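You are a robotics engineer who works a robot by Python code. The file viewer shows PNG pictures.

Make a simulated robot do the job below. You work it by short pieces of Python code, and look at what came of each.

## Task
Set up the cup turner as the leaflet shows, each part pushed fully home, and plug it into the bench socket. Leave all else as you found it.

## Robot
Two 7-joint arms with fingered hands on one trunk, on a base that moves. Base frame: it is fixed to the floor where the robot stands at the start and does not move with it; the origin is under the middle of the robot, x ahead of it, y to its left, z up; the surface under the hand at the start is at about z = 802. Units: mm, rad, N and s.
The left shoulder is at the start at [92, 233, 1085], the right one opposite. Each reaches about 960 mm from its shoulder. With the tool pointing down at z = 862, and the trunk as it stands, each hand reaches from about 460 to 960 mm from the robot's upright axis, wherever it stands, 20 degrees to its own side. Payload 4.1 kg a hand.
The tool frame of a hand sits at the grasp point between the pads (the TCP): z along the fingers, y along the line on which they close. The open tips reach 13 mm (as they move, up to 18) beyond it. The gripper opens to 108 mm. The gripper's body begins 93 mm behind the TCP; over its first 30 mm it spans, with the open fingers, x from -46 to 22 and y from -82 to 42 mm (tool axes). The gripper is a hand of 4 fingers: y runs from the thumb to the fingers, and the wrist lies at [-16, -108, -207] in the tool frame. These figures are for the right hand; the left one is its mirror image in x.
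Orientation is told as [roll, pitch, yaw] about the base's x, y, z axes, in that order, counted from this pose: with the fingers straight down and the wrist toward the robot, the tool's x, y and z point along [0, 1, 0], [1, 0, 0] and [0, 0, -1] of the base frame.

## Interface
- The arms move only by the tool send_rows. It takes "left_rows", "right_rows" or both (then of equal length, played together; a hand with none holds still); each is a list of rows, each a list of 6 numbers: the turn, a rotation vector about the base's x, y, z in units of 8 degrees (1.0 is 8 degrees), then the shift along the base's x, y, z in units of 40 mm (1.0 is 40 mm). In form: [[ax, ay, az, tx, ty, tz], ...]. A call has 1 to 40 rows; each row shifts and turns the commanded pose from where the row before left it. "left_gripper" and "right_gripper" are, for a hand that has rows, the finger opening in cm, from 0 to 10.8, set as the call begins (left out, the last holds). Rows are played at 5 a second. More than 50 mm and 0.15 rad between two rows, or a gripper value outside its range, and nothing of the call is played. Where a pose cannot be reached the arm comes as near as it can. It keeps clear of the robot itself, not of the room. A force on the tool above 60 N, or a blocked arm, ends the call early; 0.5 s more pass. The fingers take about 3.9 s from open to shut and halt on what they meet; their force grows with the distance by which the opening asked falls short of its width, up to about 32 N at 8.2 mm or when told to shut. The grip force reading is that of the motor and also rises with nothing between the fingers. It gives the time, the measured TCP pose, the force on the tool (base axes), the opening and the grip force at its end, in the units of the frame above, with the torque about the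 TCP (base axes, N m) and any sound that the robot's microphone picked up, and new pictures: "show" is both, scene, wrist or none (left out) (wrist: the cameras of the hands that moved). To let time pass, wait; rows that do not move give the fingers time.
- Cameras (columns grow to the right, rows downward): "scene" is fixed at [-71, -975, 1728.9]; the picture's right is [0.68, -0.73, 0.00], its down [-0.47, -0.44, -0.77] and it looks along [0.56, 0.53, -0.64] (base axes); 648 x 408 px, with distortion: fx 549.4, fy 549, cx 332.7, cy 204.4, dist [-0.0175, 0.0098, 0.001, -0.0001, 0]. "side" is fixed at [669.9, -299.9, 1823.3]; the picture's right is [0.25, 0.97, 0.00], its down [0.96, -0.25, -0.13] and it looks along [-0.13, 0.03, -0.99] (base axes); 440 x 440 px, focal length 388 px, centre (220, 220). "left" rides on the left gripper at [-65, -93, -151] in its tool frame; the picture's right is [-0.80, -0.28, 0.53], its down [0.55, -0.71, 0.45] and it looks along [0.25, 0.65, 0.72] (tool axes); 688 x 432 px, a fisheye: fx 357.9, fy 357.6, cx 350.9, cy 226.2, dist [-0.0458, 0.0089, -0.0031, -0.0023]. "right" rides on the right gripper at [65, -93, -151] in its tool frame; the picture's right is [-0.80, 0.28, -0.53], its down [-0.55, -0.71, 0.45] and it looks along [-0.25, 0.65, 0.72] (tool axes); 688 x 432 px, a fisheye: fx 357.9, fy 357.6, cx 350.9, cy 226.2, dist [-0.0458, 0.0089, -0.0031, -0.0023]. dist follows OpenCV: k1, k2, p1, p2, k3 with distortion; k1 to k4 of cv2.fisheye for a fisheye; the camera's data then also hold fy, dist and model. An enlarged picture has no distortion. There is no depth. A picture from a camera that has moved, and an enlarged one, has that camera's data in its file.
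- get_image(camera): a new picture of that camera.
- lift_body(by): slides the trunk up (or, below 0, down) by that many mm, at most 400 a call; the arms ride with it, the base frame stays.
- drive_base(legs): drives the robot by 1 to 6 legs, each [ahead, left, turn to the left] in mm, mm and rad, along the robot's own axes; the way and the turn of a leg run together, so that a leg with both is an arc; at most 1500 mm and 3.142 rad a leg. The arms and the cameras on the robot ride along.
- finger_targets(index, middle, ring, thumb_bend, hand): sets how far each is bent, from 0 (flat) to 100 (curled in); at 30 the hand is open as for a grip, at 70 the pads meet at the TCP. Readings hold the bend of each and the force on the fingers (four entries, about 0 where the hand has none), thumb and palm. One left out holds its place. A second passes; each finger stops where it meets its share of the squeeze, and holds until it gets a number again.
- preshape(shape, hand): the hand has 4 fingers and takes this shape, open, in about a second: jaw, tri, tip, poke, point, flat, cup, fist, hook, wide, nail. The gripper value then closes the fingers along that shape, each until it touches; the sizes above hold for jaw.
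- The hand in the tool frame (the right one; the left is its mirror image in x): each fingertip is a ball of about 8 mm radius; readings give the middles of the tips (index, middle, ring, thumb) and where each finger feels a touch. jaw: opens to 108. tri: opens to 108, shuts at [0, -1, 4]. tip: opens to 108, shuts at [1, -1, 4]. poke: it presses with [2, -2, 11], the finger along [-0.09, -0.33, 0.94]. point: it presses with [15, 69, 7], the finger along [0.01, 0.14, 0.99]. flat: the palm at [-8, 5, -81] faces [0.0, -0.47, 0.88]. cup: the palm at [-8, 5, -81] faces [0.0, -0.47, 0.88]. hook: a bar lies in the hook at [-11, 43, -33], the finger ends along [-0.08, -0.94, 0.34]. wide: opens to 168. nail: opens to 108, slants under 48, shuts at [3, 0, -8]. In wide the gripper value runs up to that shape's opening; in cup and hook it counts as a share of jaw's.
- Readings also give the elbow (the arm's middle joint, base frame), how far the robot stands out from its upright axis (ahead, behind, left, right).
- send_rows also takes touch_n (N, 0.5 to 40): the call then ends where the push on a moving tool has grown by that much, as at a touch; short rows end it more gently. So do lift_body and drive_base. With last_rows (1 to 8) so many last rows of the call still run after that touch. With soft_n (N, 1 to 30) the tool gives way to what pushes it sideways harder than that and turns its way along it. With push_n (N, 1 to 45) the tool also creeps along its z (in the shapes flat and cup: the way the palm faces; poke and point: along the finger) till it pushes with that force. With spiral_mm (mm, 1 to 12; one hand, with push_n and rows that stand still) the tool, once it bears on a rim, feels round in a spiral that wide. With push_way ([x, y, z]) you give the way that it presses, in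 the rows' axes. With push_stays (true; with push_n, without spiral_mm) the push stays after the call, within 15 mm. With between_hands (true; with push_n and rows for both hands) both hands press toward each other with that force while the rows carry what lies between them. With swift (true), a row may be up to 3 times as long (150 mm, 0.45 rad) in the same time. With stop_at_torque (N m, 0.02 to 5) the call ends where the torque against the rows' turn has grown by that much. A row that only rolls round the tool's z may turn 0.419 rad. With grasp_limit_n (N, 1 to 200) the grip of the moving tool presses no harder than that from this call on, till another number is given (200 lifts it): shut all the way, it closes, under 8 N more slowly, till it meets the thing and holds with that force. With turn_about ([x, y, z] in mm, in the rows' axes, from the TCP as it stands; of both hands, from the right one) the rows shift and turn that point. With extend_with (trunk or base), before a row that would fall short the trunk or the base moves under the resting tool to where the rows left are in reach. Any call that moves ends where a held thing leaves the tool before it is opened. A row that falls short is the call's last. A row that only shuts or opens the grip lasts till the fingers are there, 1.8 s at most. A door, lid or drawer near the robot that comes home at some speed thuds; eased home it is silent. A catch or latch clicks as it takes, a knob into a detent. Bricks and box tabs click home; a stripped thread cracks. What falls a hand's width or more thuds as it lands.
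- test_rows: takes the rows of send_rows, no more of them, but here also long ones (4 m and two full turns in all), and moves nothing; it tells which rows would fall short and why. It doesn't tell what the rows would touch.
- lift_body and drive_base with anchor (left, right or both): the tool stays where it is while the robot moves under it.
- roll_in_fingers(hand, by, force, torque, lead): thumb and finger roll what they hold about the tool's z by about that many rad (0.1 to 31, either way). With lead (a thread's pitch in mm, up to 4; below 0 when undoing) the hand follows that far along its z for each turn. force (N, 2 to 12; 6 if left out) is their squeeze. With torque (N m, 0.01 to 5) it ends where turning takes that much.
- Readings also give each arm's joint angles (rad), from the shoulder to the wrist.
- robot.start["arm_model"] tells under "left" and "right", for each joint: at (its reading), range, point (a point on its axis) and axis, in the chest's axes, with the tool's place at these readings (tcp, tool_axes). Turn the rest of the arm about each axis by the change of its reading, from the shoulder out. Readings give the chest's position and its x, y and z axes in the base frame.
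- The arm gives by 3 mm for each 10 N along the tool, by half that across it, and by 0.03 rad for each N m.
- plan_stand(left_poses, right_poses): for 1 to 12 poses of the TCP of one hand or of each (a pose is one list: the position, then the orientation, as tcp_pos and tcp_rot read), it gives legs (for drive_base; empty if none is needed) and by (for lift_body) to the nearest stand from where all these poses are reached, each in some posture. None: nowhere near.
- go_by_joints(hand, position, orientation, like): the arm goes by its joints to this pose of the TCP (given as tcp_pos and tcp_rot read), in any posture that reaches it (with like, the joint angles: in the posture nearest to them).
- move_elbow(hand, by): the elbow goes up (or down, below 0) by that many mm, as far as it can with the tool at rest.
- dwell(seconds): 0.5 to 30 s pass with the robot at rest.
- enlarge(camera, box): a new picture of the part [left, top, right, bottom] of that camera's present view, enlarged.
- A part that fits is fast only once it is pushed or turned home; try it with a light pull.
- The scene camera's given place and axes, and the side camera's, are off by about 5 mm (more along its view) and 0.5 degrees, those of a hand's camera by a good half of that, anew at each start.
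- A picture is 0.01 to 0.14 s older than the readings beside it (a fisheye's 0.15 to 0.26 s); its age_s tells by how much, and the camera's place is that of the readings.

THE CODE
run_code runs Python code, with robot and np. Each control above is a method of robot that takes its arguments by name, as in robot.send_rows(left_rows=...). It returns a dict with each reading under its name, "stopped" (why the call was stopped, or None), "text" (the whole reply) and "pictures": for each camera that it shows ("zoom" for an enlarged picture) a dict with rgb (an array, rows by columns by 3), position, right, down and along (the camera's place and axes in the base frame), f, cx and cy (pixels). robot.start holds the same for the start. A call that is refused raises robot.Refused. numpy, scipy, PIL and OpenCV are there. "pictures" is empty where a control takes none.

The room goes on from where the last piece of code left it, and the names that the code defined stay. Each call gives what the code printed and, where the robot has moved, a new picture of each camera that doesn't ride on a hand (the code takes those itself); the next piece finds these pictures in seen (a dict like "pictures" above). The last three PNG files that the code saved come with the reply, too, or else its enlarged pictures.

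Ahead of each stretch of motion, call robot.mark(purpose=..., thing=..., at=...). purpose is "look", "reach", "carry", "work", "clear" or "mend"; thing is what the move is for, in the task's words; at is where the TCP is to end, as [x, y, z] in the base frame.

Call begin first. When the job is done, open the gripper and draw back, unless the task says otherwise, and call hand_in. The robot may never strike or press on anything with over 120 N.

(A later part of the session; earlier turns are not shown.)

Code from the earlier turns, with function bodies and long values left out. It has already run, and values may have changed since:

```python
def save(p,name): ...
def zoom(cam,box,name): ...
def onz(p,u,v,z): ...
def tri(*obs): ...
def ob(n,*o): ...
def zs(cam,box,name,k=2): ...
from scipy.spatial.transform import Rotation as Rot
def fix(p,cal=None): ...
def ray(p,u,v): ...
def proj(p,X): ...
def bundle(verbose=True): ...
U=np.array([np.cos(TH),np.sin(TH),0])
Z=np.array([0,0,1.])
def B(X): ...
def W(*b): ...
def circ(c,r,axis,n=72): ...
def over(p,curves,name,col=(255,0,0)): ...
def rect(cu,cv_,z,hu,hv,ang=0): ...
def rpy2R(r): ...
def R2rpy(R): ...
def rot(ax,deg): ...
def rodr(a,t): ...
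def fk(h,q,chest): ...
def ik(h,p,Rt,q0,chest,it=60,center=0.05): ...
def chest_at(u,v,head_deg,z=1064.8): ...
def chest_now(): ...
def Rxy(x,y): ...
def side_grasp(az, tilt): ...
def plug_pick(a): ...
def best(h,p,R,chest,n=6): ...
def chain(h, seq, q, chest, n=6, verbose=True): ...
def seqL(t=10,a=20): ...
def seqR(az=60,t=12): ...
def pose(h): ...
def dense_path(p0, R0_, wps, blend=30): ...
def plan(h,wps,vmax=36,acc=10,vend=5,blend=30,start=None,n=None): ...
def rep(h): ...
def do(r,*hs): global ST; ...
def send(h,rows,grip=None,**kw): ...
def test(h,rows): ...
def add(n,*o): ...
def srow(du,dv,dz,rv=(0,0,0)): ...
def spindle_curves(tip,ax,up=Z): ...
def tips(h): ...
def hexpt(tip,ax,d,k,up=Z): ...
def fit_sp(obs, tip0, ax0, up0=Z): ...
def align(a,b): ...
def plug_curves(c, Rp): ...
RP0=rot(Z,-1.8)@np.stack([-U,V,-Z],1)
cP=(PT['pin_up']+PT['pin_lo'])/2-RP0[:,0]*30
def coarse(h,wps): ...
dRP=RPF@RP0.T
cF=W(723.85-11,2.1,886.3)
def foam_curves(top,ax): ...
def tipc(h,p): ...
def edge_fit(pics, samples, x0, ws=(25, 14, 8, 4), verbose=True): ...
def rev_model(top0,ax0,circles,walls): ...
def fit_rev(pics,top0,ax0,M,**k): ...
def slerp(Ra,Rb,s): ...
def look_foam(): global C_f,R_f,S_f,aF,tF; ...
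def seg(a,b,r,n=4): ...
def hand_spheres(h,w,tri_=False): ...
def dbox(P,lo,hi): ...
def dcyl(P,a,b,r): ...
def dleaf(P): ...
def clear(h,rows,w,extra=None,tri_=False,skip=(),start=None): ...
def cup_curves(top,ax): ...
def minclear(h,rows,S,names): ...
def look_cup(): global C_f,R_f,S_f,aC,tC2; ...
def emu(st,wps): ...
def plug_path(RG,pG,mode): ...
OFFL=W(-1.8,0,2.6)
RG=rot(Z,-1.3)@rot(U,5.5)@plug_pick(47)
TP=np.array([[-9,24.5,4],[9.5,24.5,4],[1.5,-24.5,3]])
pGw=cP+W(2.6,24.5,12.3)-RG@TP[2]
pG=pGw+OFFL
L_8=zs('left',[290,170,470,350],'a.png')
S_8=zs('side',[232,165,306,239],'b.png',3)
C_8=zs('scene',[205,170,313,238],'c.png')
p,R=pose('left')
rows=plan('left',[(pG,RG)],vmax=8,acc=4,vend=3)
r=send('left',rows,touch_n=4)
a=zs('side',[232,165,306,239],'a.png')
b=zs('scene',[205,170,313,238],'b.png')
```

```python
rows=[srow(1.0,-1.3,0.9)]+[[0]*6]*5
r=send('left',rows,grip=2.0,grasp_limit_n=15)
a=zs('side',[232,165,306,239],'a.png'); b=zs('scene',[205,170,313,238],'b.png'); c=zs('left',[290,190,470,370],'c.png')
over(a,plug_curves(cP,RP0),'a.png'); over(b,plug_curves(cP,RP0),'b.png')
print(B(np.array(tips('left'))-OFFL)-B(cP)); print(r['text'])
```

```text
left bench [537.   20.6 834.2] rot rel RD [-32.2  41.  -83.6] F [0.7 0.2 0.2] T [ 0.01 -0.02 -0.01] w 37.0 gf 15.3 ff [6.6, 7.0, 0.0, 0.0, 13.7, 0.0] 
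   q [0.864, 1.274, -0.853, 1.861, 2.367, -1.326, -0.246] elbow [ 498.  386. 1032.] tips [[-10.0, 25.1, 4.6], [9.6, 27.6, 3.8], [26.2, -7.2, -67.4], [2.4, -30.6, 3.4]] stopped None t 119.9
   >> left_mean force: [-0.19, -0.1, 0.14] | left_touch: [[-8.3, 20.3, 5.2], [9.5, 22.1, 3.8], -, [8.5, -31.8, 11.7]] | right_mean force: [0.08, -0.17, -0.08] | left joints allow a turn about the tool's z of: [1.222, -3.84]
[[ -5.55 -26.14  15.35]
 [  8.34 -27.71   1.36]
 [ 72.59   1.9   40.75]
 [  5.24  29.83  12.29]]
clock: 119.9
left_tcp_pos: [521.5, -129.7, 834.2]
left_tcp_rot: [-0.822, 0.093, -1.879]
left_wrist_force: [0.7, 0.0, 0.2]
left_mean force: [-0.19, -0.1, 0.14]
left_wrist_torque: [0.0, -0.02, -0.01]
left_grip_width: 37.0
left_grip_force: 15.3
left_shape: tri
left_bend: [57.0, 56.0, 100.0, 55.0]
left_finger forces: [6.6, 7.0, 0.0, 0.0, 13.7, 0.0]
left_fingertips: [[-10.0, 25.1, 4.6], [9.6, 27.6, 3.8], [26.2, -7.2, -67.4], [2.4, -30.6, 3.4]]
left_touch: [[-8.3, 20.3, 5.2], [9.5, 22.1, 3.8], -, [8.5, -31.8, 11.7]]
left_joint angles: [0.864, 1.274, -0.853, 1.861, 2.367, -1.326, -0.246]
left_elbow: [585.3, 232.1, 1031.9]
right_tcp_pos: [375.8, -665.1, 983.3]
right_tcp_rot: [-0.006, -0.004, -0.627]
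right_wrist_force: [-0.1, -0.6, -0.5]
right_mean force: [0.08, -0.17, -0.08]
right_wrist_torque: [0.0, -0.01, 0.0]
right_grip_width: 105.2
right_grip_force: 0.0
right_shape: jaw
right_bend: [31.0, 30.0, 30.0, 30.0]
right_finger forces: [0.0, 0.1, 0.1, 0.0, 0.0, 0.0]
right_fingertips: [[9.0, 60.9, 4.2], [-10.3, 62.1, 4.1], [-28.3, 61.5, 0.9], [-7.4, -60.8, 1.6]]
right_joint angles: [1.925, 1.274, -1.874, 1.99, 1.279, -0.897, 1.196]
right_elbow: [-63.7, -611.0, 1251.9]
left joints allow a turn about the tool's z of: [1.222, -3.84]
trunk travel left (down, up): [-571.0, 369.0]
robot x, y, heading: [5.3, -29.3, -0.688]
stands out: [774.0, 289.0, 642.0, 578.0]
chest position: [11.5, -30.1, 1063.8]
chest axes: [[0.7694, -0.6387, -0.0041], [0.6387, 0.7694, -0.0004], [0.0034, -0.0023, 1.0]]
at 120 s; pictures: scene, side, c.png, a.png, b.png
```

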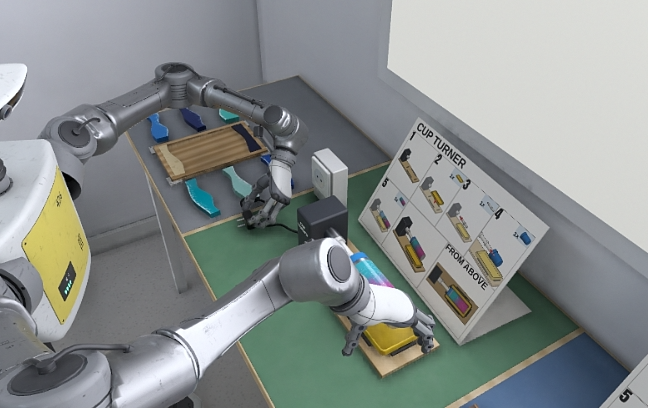

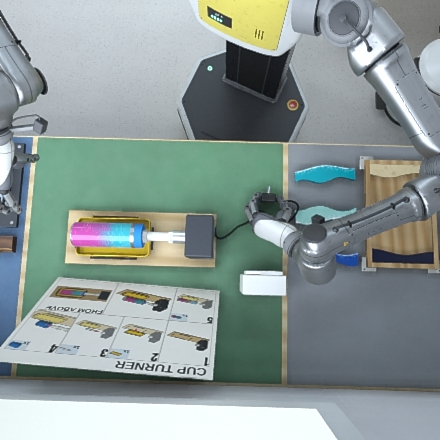

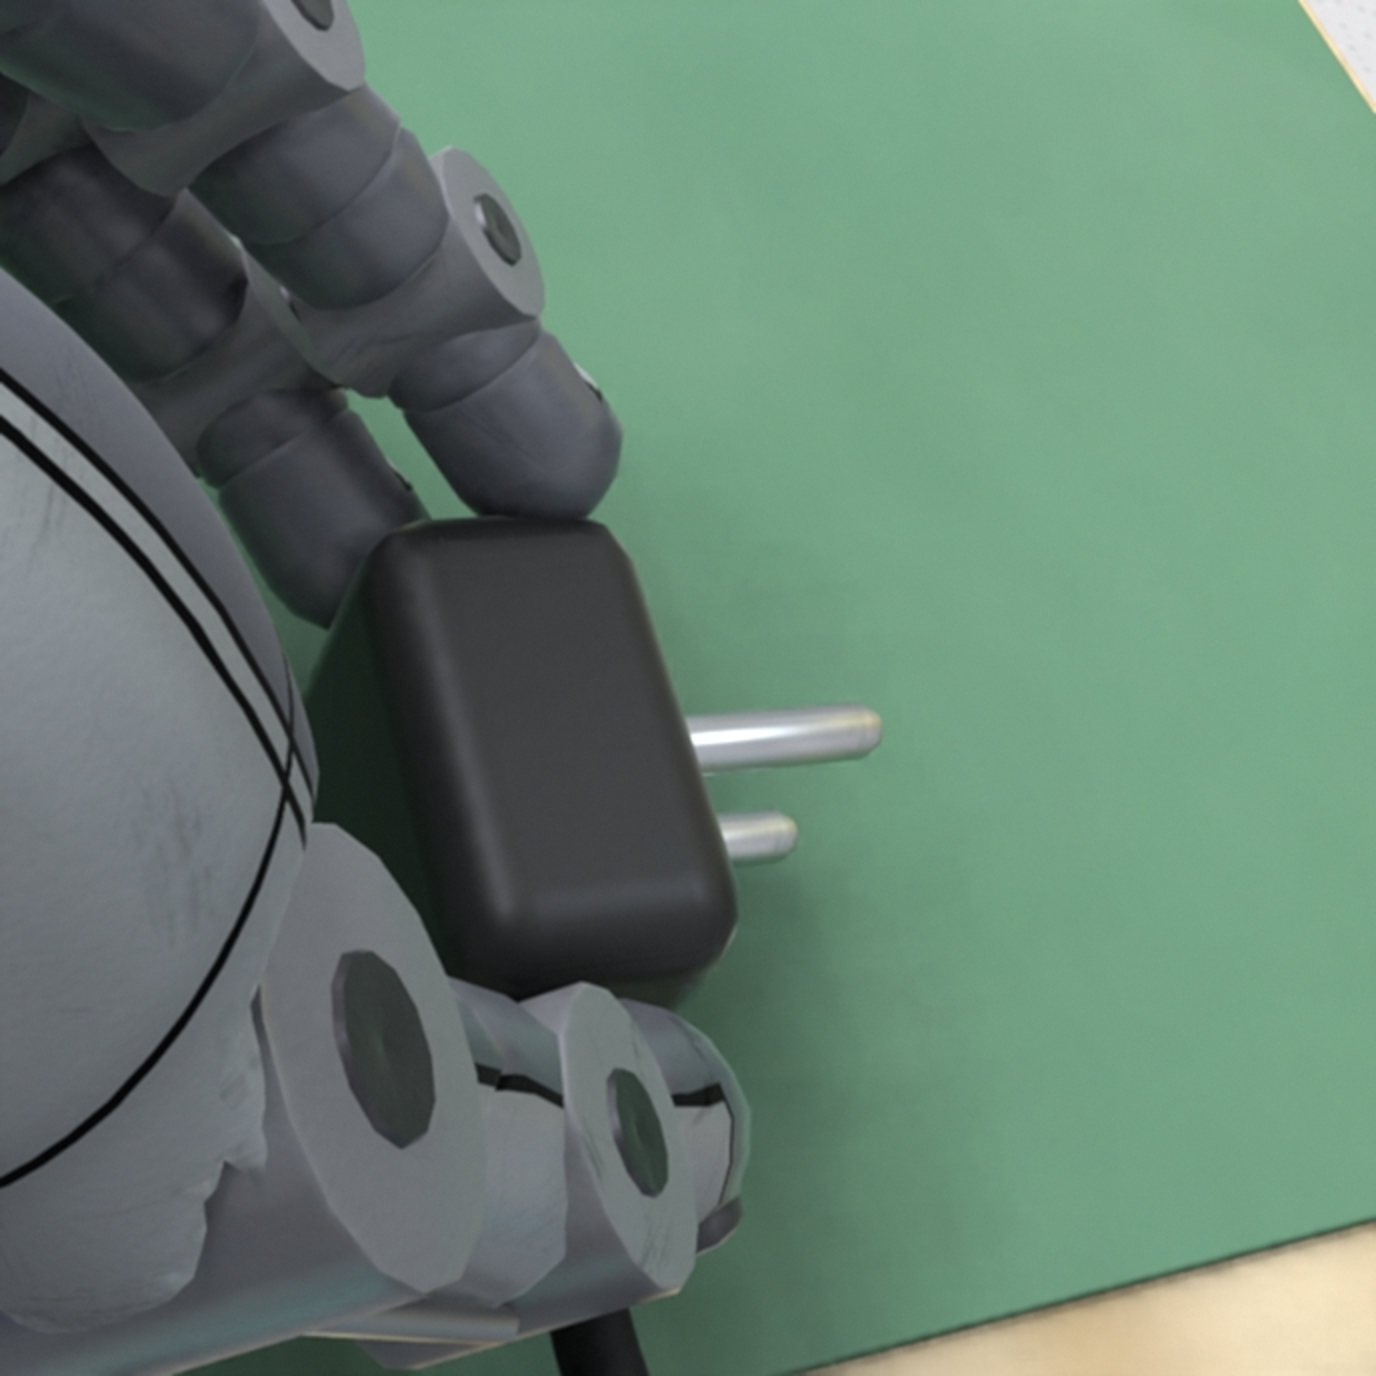

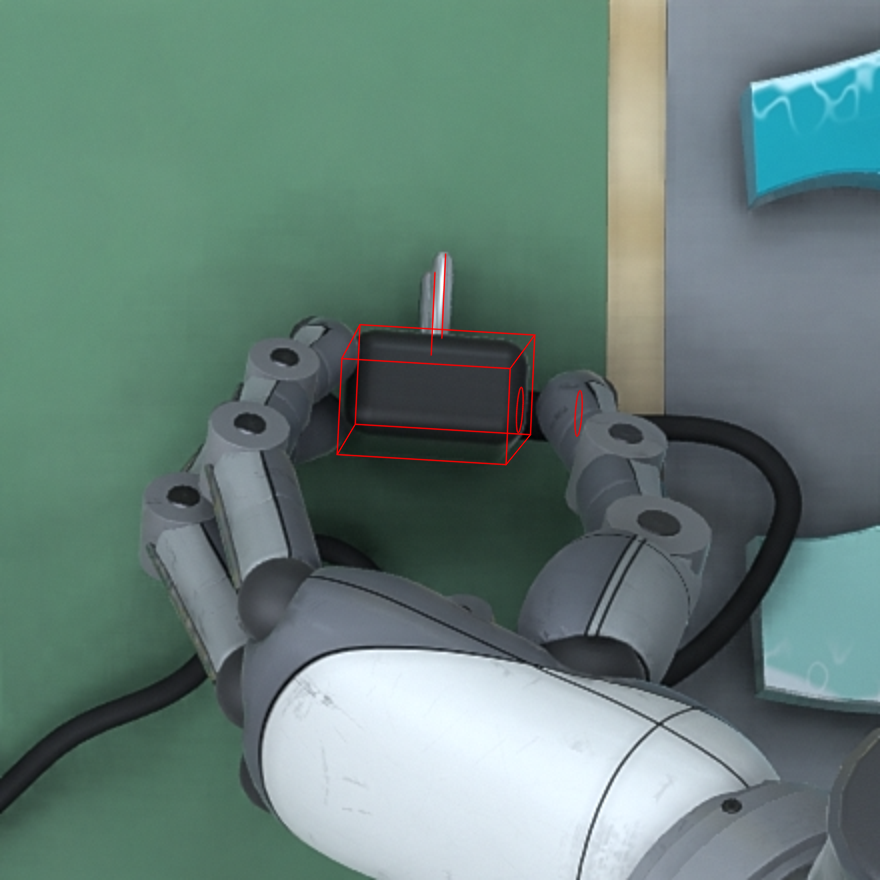

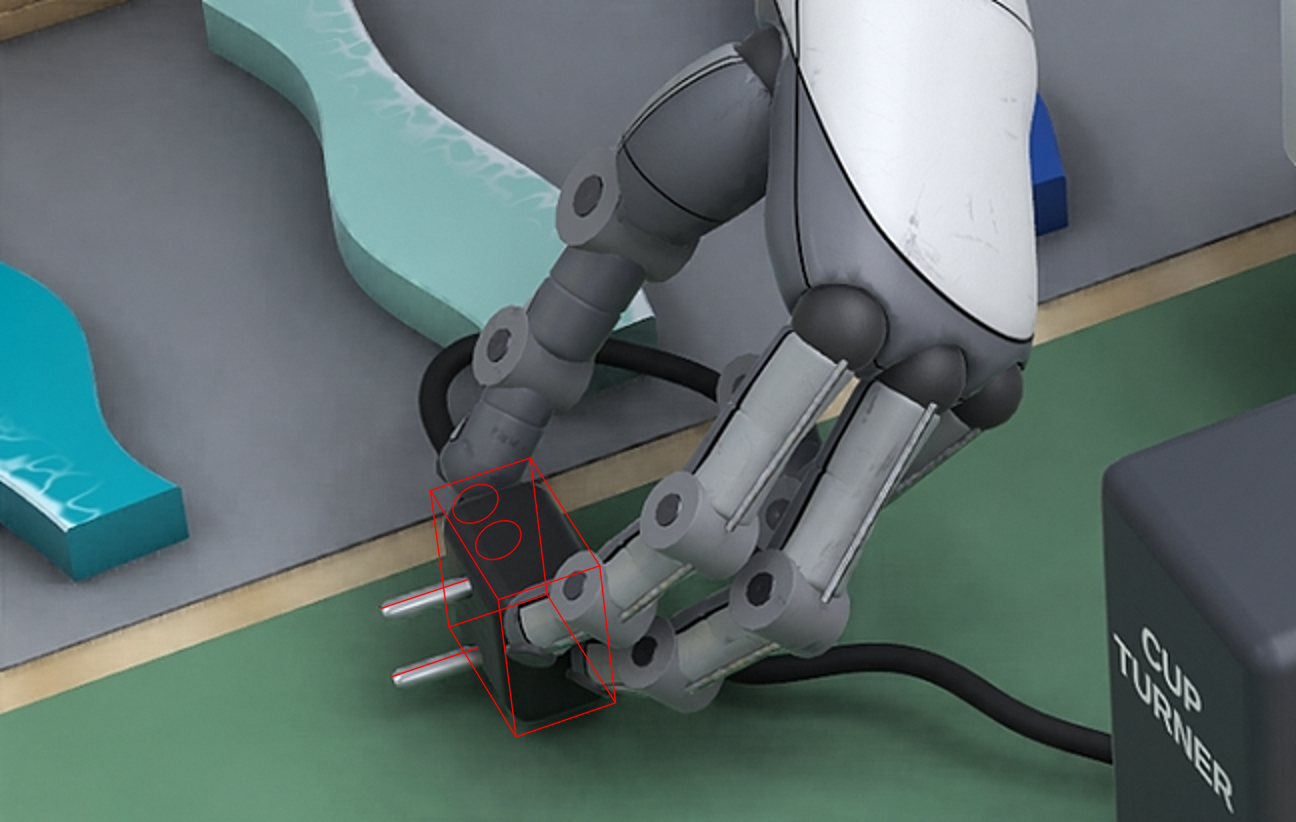

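```python
p,R=pose('left')
robot.mark(purpose='mend',thing='plug',at=list(map(float,p+Z*0.9)))
r=send('left',[[0]*6,srow(0,0,0.4,(2,0,0)),srow(0,0,0.5,(2.5,0,0))],grip=4.4)
print(B(np.array(tips('left'))-OFFL)-B(cP))
a=zs('side',[232,165,306,239],'a.png'); b=zs('scene',[205,170,313,238],'b.png'); c=zs('left',[290,190,470,370],'c.png')
over(a,plug_curves(cP,RP0),'a.png'); over(b,plug_curves(cP,RP0),'b.png')
```

```text
left bench [537.1  20.2 834.5] rot rel RD [-28.6  44.5 -81.2] F [-0.4 -0.  -0.1] T [ 0.02  0.01 -0.01] w 44.4 gf 0.1 ff [0.1, 0.1, 0.0, 0.1, 0.0, 0.1] 
   q [0.904, 1.264, -0.885, 1.869, 2.325, -1.353, -0.164] elbow [ 501.  376. 1039.] tips [[-9.3, 29.1, 4.2], [9.9, 30.0, 4.4], [27.0, -6.9, -60.8], [2.7, -31.3, 2.6]] stopped None t 121.4
   >> left joints allow a turn about the tool's z of: [1.222, -3.665]
[[ -4.69 -30.52  12.53]
 [  8.2  -29.17  -1.67]
 [ 68.48   0.04  35.99]
 [  6.07  30.04  15.72]]
at 121 s; pictures: scene, side, c.png, a.png, b.png
```

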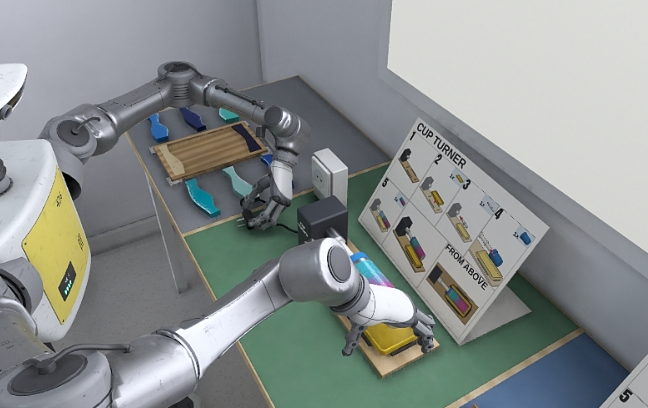

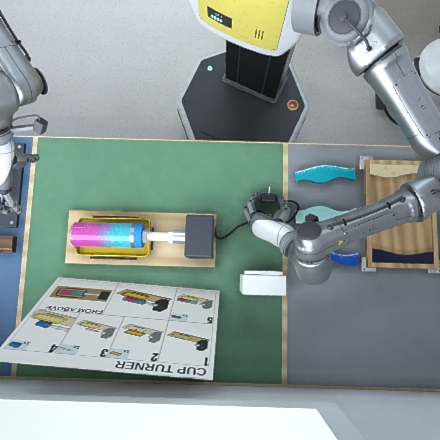

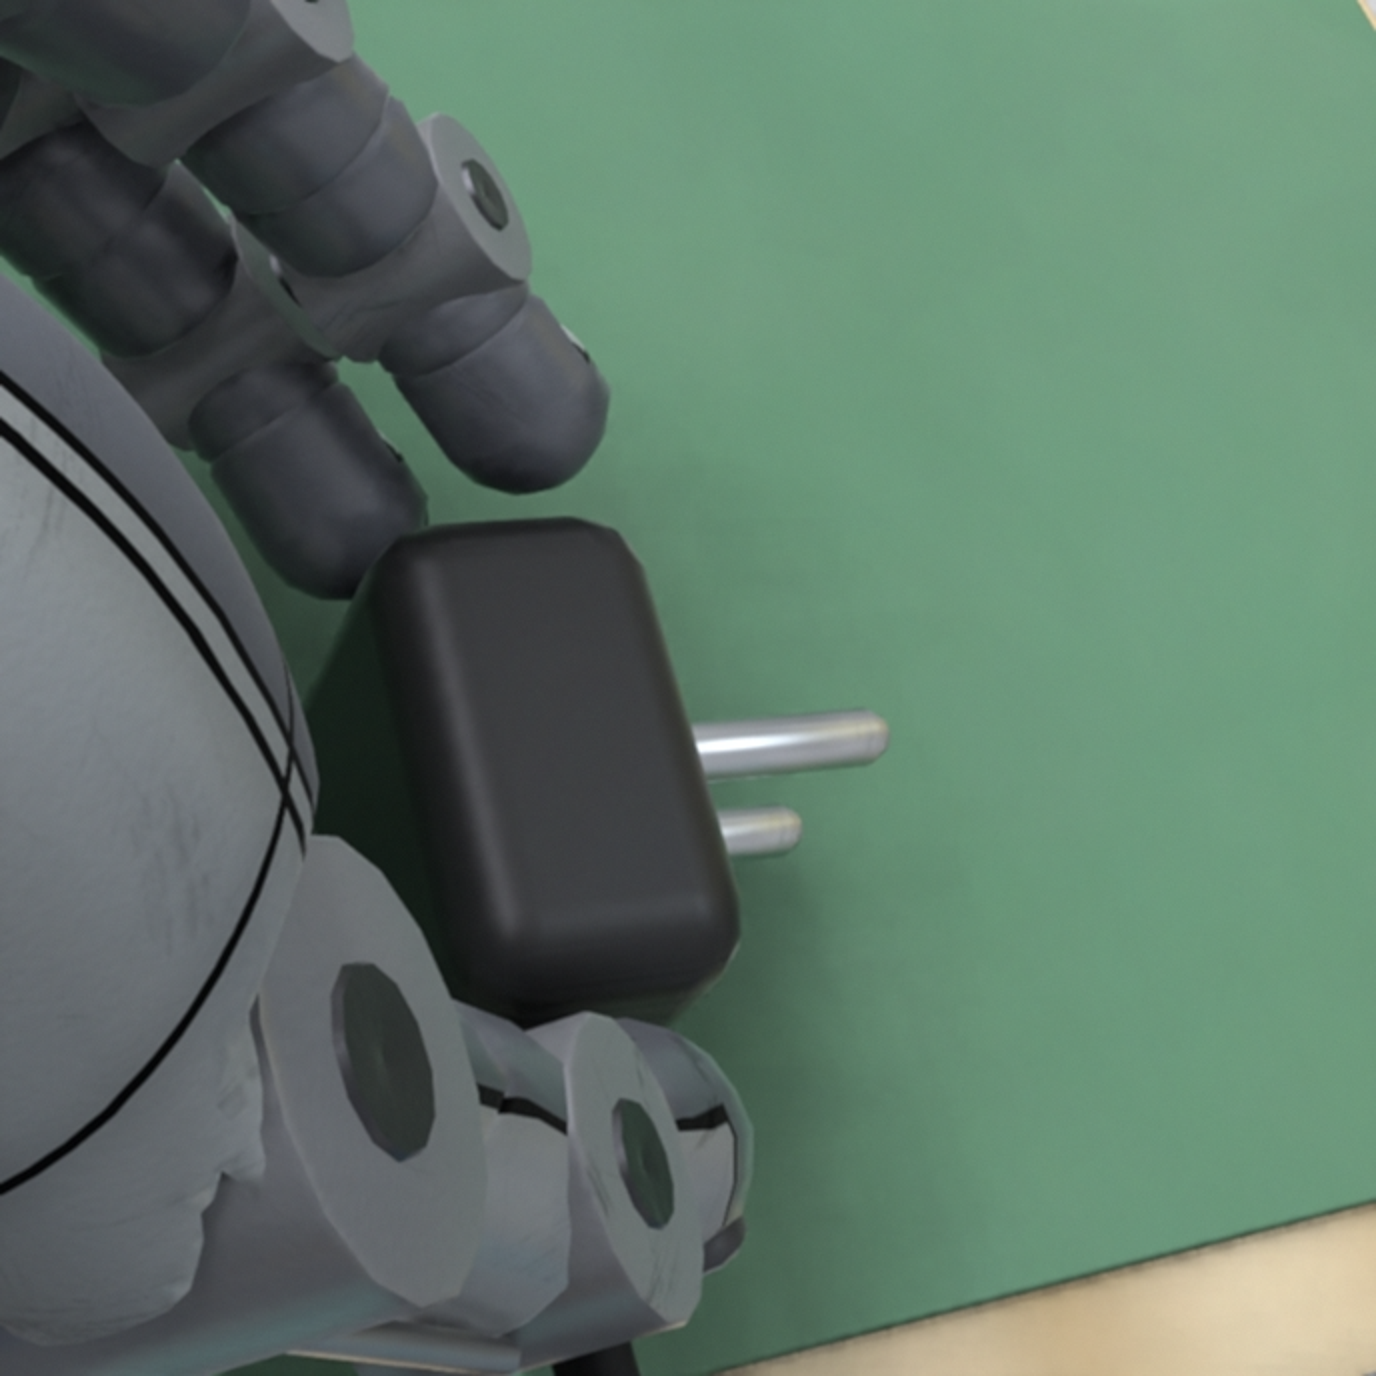

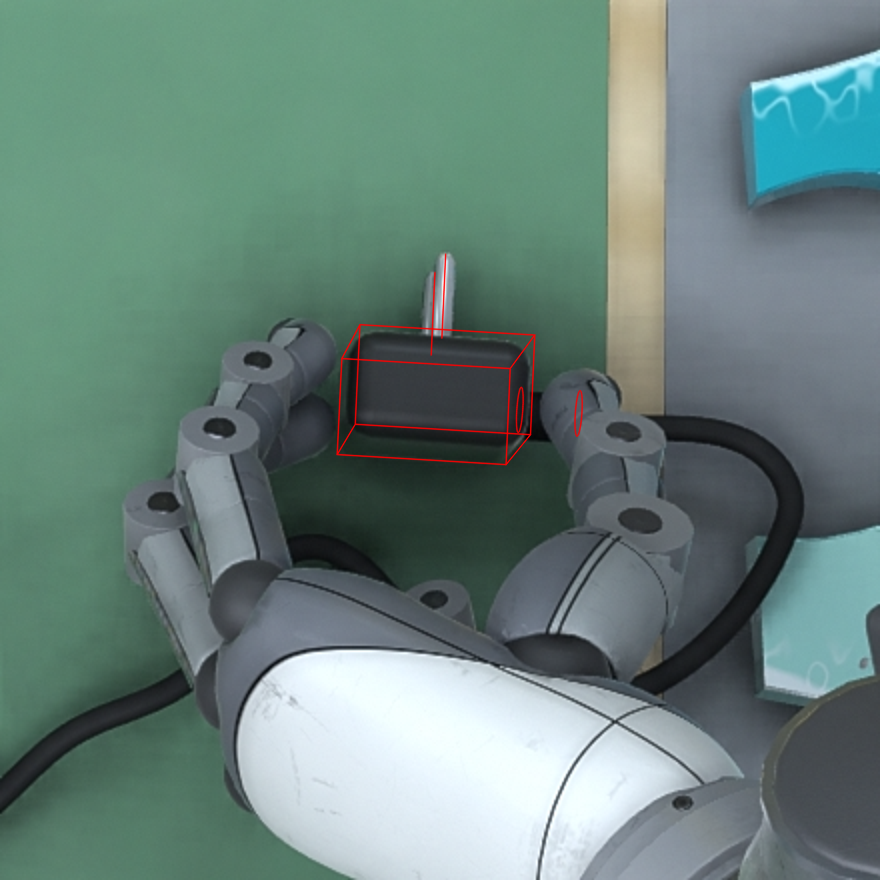

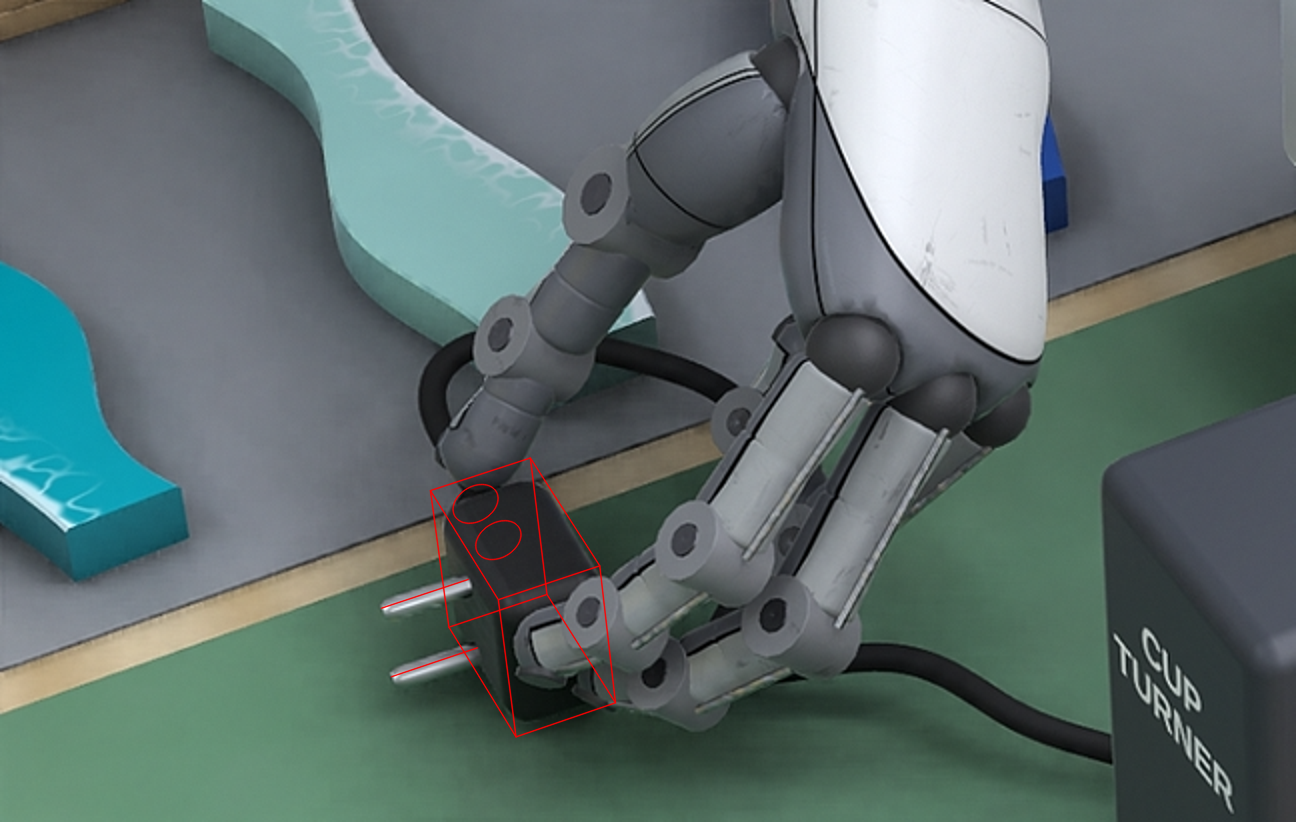

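```python
p,R=pose('left')
robot.mark(purpose='reach',thing='plug',at=list(map(float,p)))
r=send('left',[srow(-0.5,0,0)]+[[0]*6]*3,grip=2.0,grasp_limit_n=15)
print(B(np.array(tips('left'))-OFFL)-B(cP))
p,R=pose('left')
print([None if not isinstance(t,(list,tuple)) else np.round(B(p+R@np.array(t)-OFFL)-B(cP),1) for t in r['left_touch']] if isinstance(r.get('left_touch'),list) else r.get('left_touch'))
a=zs('side',[232,165,306,239],'a.png'); b=zs('scene',[205,170,313,238],'b.png'); c=zs('left',[290,190,470,370],'c.png'); cG=c
over(a,plug_curves(cP,RP0),'a.png'); over(b,plug_curves(cP,RP0),'b.png')
```

```text
left bench [536.6  20.1 835. ] rot rel RD [-28.6  44.3 -81.4] F [-0.3 -0.1  0.7] T [-0.01  0.01  0.01] w 34.4 gf 15.2 ff [7.1, 7.7, 0.0, 0.0, 14.4, 0.1] 
   q [0.902, 1.264, -0.883, 1.869, 2.327, -1.351, -0.164] elbow [ 502.  376. 1037.] tips [[-9.4, 24.1, 3.5], [10.7, 26.4, 4.0], [26.8, -5.8, -70.2], [1.4, -26.9, 3.4]] stopped None t 123.3
   >> left_mean force: [-0.15, -0.22, 0.53] | left_touch: [[-9.7, 19.2, 4.6], [10.0, 21.5, 5.1], -, [0.3, -21.0, 4.0]] | right_mean force: [-0.02, 0.07, 0.18] | left joints allow a turn about the tool's z of: [1.222, -3.665]
[[ -4.64 -25.84  14.54]
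 [  8.63 -25.79  -0.73]
 [ 74.67  -2.49  42.83]
 [  4.05  25.55  15.73]]
[array([ -5.5, -20.9,  14.9]), array([  7.5, -20.9,  -0.1]), None, array([ 2.7, 19.7, 15.1])]
at 123 s; pictures: scene, side, c.png, a.png, b.png
```

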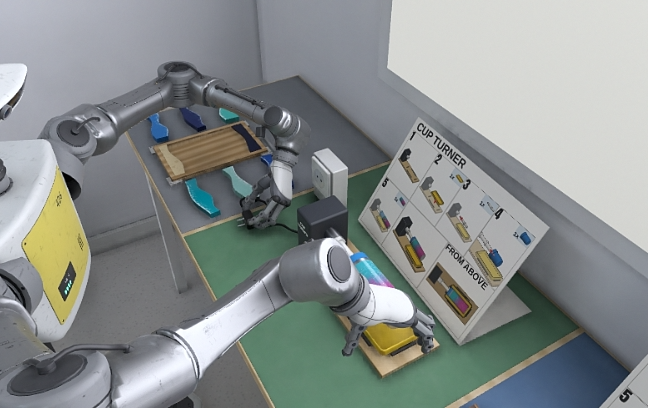

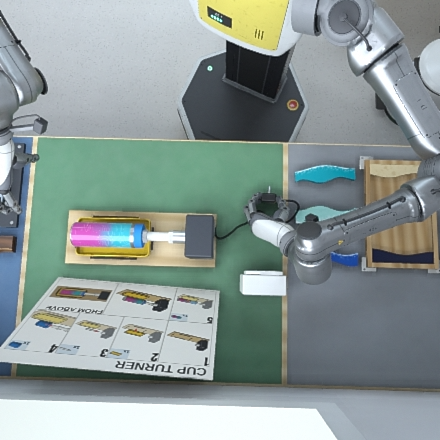

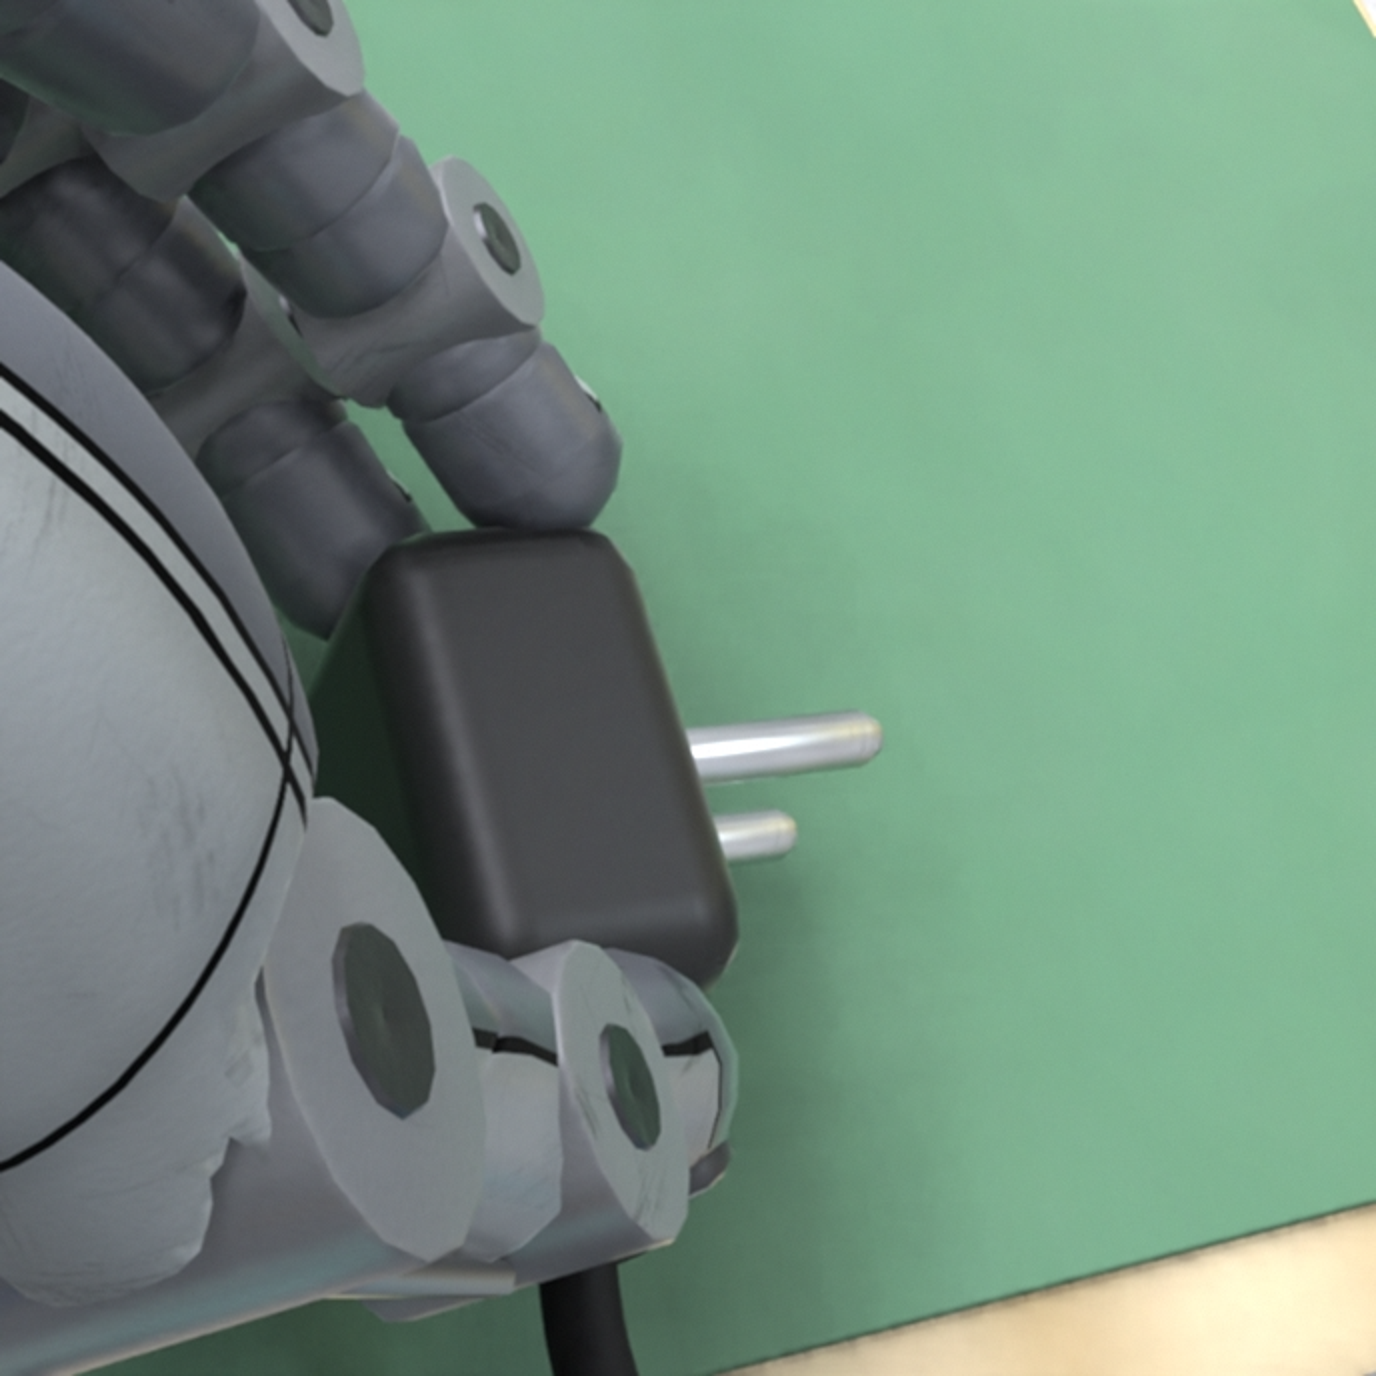

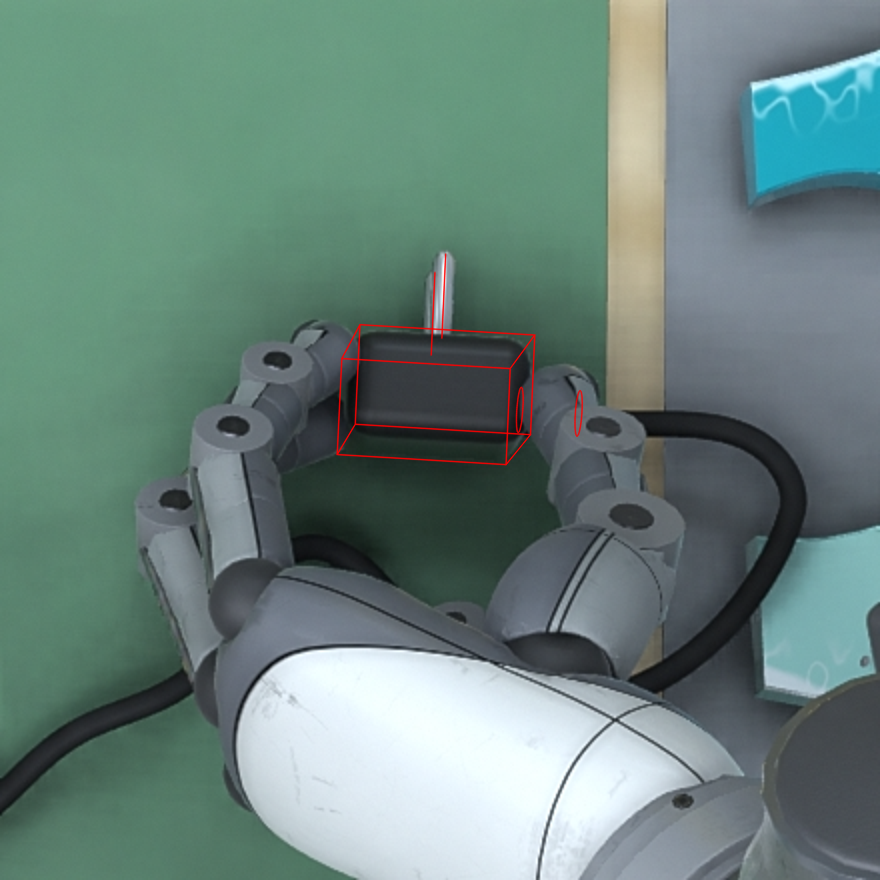

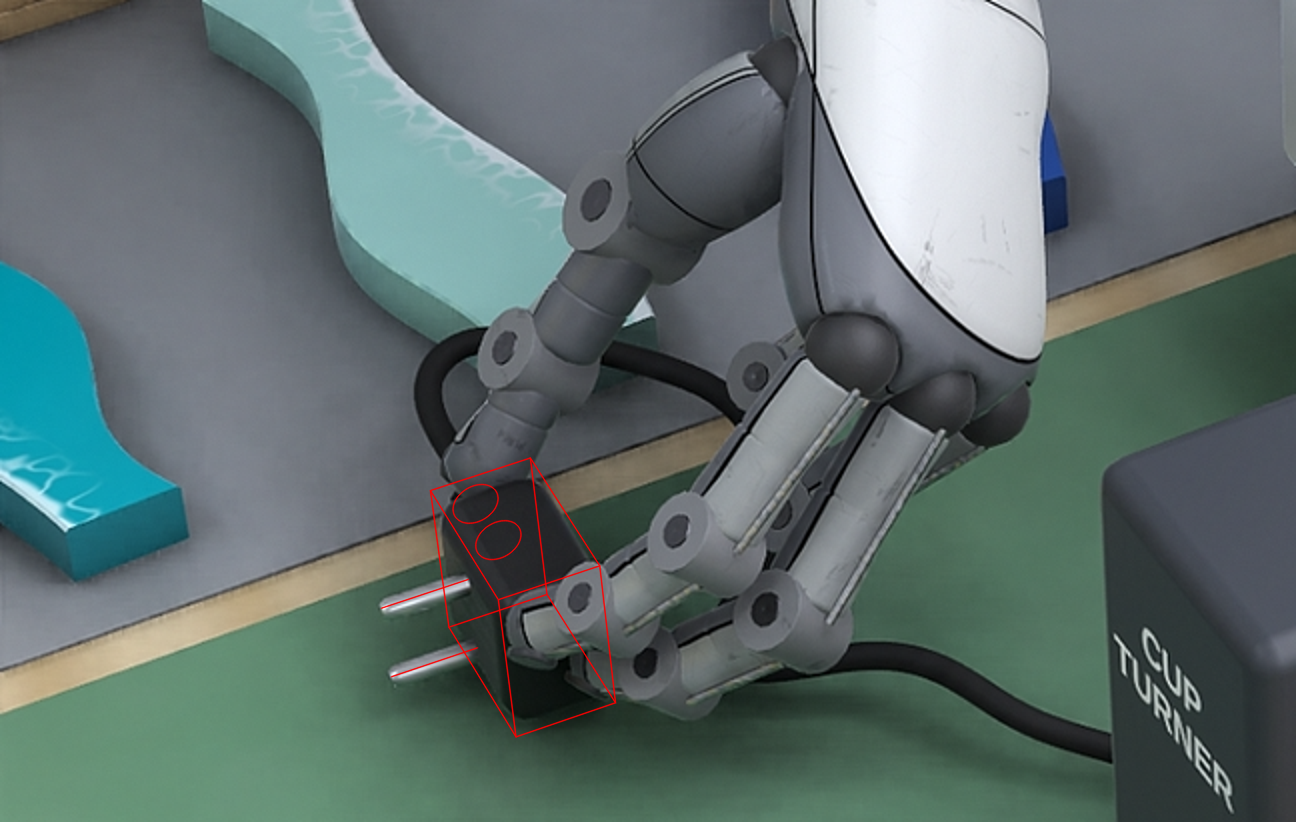

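```python
p,R=pose('left'); pG2,RG2=p.copy(),R.copy()
cT=R.T@(cP+OFFL-p); RT=R.T@RP0
pEnd=cF+OFFL-dRP@R@cT; RE=dRP@R
wp=plug_path(R,p,'geo-')[2:-2]+[(pEnd-U*45+Z*4,RE),(pEnd-U*30,RE)]
print([B(w[0]).round(1) for w in wp])
rows=plan('left',wp,vmax=26,acc=6,vend=4)
ex=np.array([list(cT)+[24],list(cT+RT[:,0]*27+RT[:,2]*9.5)+[3],list(cT+RT[:,0]*27-RT[:,2]*9.5)+[3]])
clear('left',rows,35,extra=ex,tri_=True)
test('left',rows)
print(np.round(rows,2))
```

```text
[array([536.6,  20.1, 890. ]), array([570.,  10., 920.]), array([620.,  -0., 935.]), array([655.,   5., 915.]), array([661.1,  16.4, 891.5]), array([676.1,  16.4, 887.5])]
43 {'table': (-3, 0, [7, 1, 13]), 'socket': (1, 0, [16, -108, -207])}
Traceback (most recent call last):
  File "code74", line 9, in <module>
    test('left',rows)
    ~~~~^^^^^^^^^^^^^
  File "code17", line 46, in test
    r=robot.test_rows(**{h+'_rows':rows}); print(len(rows),r['text']); return r
Refused: the rows must be a list of 1 to 40 entries
at 123 s; pictures: none, as the robot has not moved
```

```python
rows=plan('left',wp,vmax=30,acc=6,vend=4)
clear('left',rows,35,extra=ex,tri_=True)
t=test('left',rows)
print(np.round(rows,2))
# clearance along the way, after the lift
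def adv(p,R,rows):
    for rw in rows: R=Rot.from_rotvec(np.array(rw[:3])*np.radians(8)).as_matrix()@R; p=p+np.array(rw[3:])*40
    return p,R
clear('left',rows[5:],35,extra=ex,tri_=True,start=adv(p,R,rows[:5]))
```

```text
38 {'table': (-3, 0, [7, 1, 13]), 'socket': (1, 0, [16, -108, -207])}
38 every row is in reach
left fingertips at the last pose, as now bent (base frame): [[661.0, -175.0, 863.0], [645.0, -184.0, 864.0], [594.0, -125.0, 889.0], [654.0, -171.0, 914.0]]
[[-0.   -0.    0.    0.    0.    0.15]
 [ 0.   -0.    0.    0.   -0.    0.3 ]
 [-0.01 -0.02 -0.02  0.   -0.    0.45]
 [-0.09 -0.29 -0.3   0.06 -0.04  0.5 ]
 [-0.15 -0.48 -0.51  0.09 -0.06  0.13]
 [-0.15 -0.48 -0.51  0.09 -0.06  0.1 ]
 [-0.15 -0.48 -0.51  0.09 -0.06  0.1 ]
 [-0.15 -0.48 -0.51  0.09 -0.06  0.1 ]
 [-0.15 -0.48 -0.51  0.09 -0.06  0.1 ]
 [-0.15 -0.48 -0.51  0.09 -0.06  0.1 ]
 [-0.15 -0.48 -0.51  0.1  -0.06  0.09]
 [-0.15 -0.48 -0.51  0.13 -0.07  0.06]
 [-0.15 -0.48 -0.51  0.14 -0.08  0.05]
 [-0.15 -0.48 -0.51  0.14 -0.08  0.05]
 [-0.15 -0.48 -0.51  0.14 -0.08  0.05]
 [-0.15 -0.48 -0.51  0.14 -0.08  0.05]
 [-0.15 -0.48 -0.51  0.14 -0.08  0.05]
 [-0.15 -0.48 -0.51  0.14 -0.08  0.05]
 [-0.15 -0.48 -0.51  0.14 -0.06  0.02]
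 [-0.15 -0.48 -0.51  0.12 -0.03 -0.04]
 [-0.15 -0.48 -0.51  0.11 -0.02 -0.06]
 [-0.15 -0.48 -0.51  0.11 -0.02 -0.06]
 [-0.15 -0.48 -0.51  0.11 -0.02 -0.06]
 [-0.15 -0.48 -0.51  0.11 -0.02 -0.06]
 [-0.15 -0.48 -0.51  0.11 -0.02 -0.06]
 [-0.15 -0.48 -0.51  0.11 -0.02 -0.06]
 [-0.15 -0.48 -0.51  0.08  0.   -0.07]
 [-0.15 -0.48 -0.51  0.04  0.02 -0.07]
 [-0.15 -0.48 -0.51  0.03  0.03 -0.08]
 [-0.15 -0.48 -0.51  0.03  0.03 -0.08]
 [-0.15 -0.48 -0.51  0.03  0.03 -0.08]
 [-0.14 -0.47 -0.49  0.03  0.03 -0.07]
 [-0.12 -0.4  -0.42  0.02  0.02 -0.06]
 [-0.1  -0.34 -0.35  0.02  0.02 -0.05]
 [-0.08 -0.27 -0.28  0.07  0.   -0.06]
 [-0.06 -0.2  -0.21  0.06 -0.   -0.04]
 [-0.02 -0.05 -0.06  0.17 -0.05 -0.05]
 [-0.   -0.   -0.    0.09 -0.03 -0.03]]
33 {'table': (28, 32, [-9, 43, -38]), 'socket': (11, 32, [-4, 3, 40])}
at 123 s; pictures: scene, side
```

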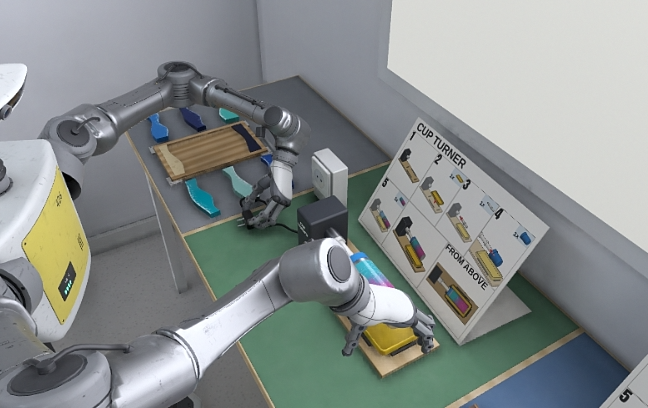

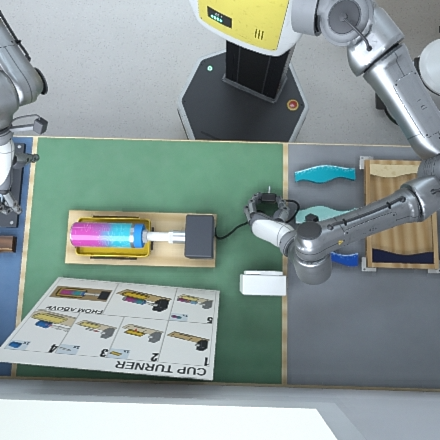

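```python
robot.mark(purpose='carry',thing='plug',at=list(map(float,pEnd-U*30)))
rowsC=rows
r=send('left',rowsC[:21])
print('wrist at end',B(pEnd+RE@np.array([16,-108,-207])))
a=zs('side',[200,180,330,310],'a.png'); b=zs('scene',[205,110,385,250],'b.png'); c=zs('left',[290,190,470,370],'c.png')
p,R=pose('left')
over(a,plug_curves(p+R@cT-OFFL,R@RT),'a.png'); over(b,plug_curves(p+R@cT-OFFL,R@RT),'b.png')
```

```text
left bench [626.3   0.2 928.9] rot rel RD [  59.5   -4.4 -137.6] F [ 0.1  0.3 -0.5] T [ 0.03 -0.    0.02] w 34.1 gf 14.7 ff [7.5, 7.1, 0.0, 0.0, 13.8, 0.0] 
   q [1.164, 1.262, -0.876, 2.374, 1.484, -1.559, -0.892] elbow [ 520.  346. 1092.] tips [[-10.6, 23.8, 4.0], [8.9, 26.5, 5.1], [26.4, -3.7, -70.4], [1.4, -26.9, 3.4]] stopped None t 128.0
   >> left_touch: [[-8.8, 18.8, 5.0], [10.3, 21.0, 4.6], -, [1.5, -20.9, 2.8]] | left joints allow a turn about the tool's z of: [2.967, -0.524]
wrist at end [543.71 162.03 972.32]
at 128 s; pictures: scene, side, c.png, a.png, b.png
```

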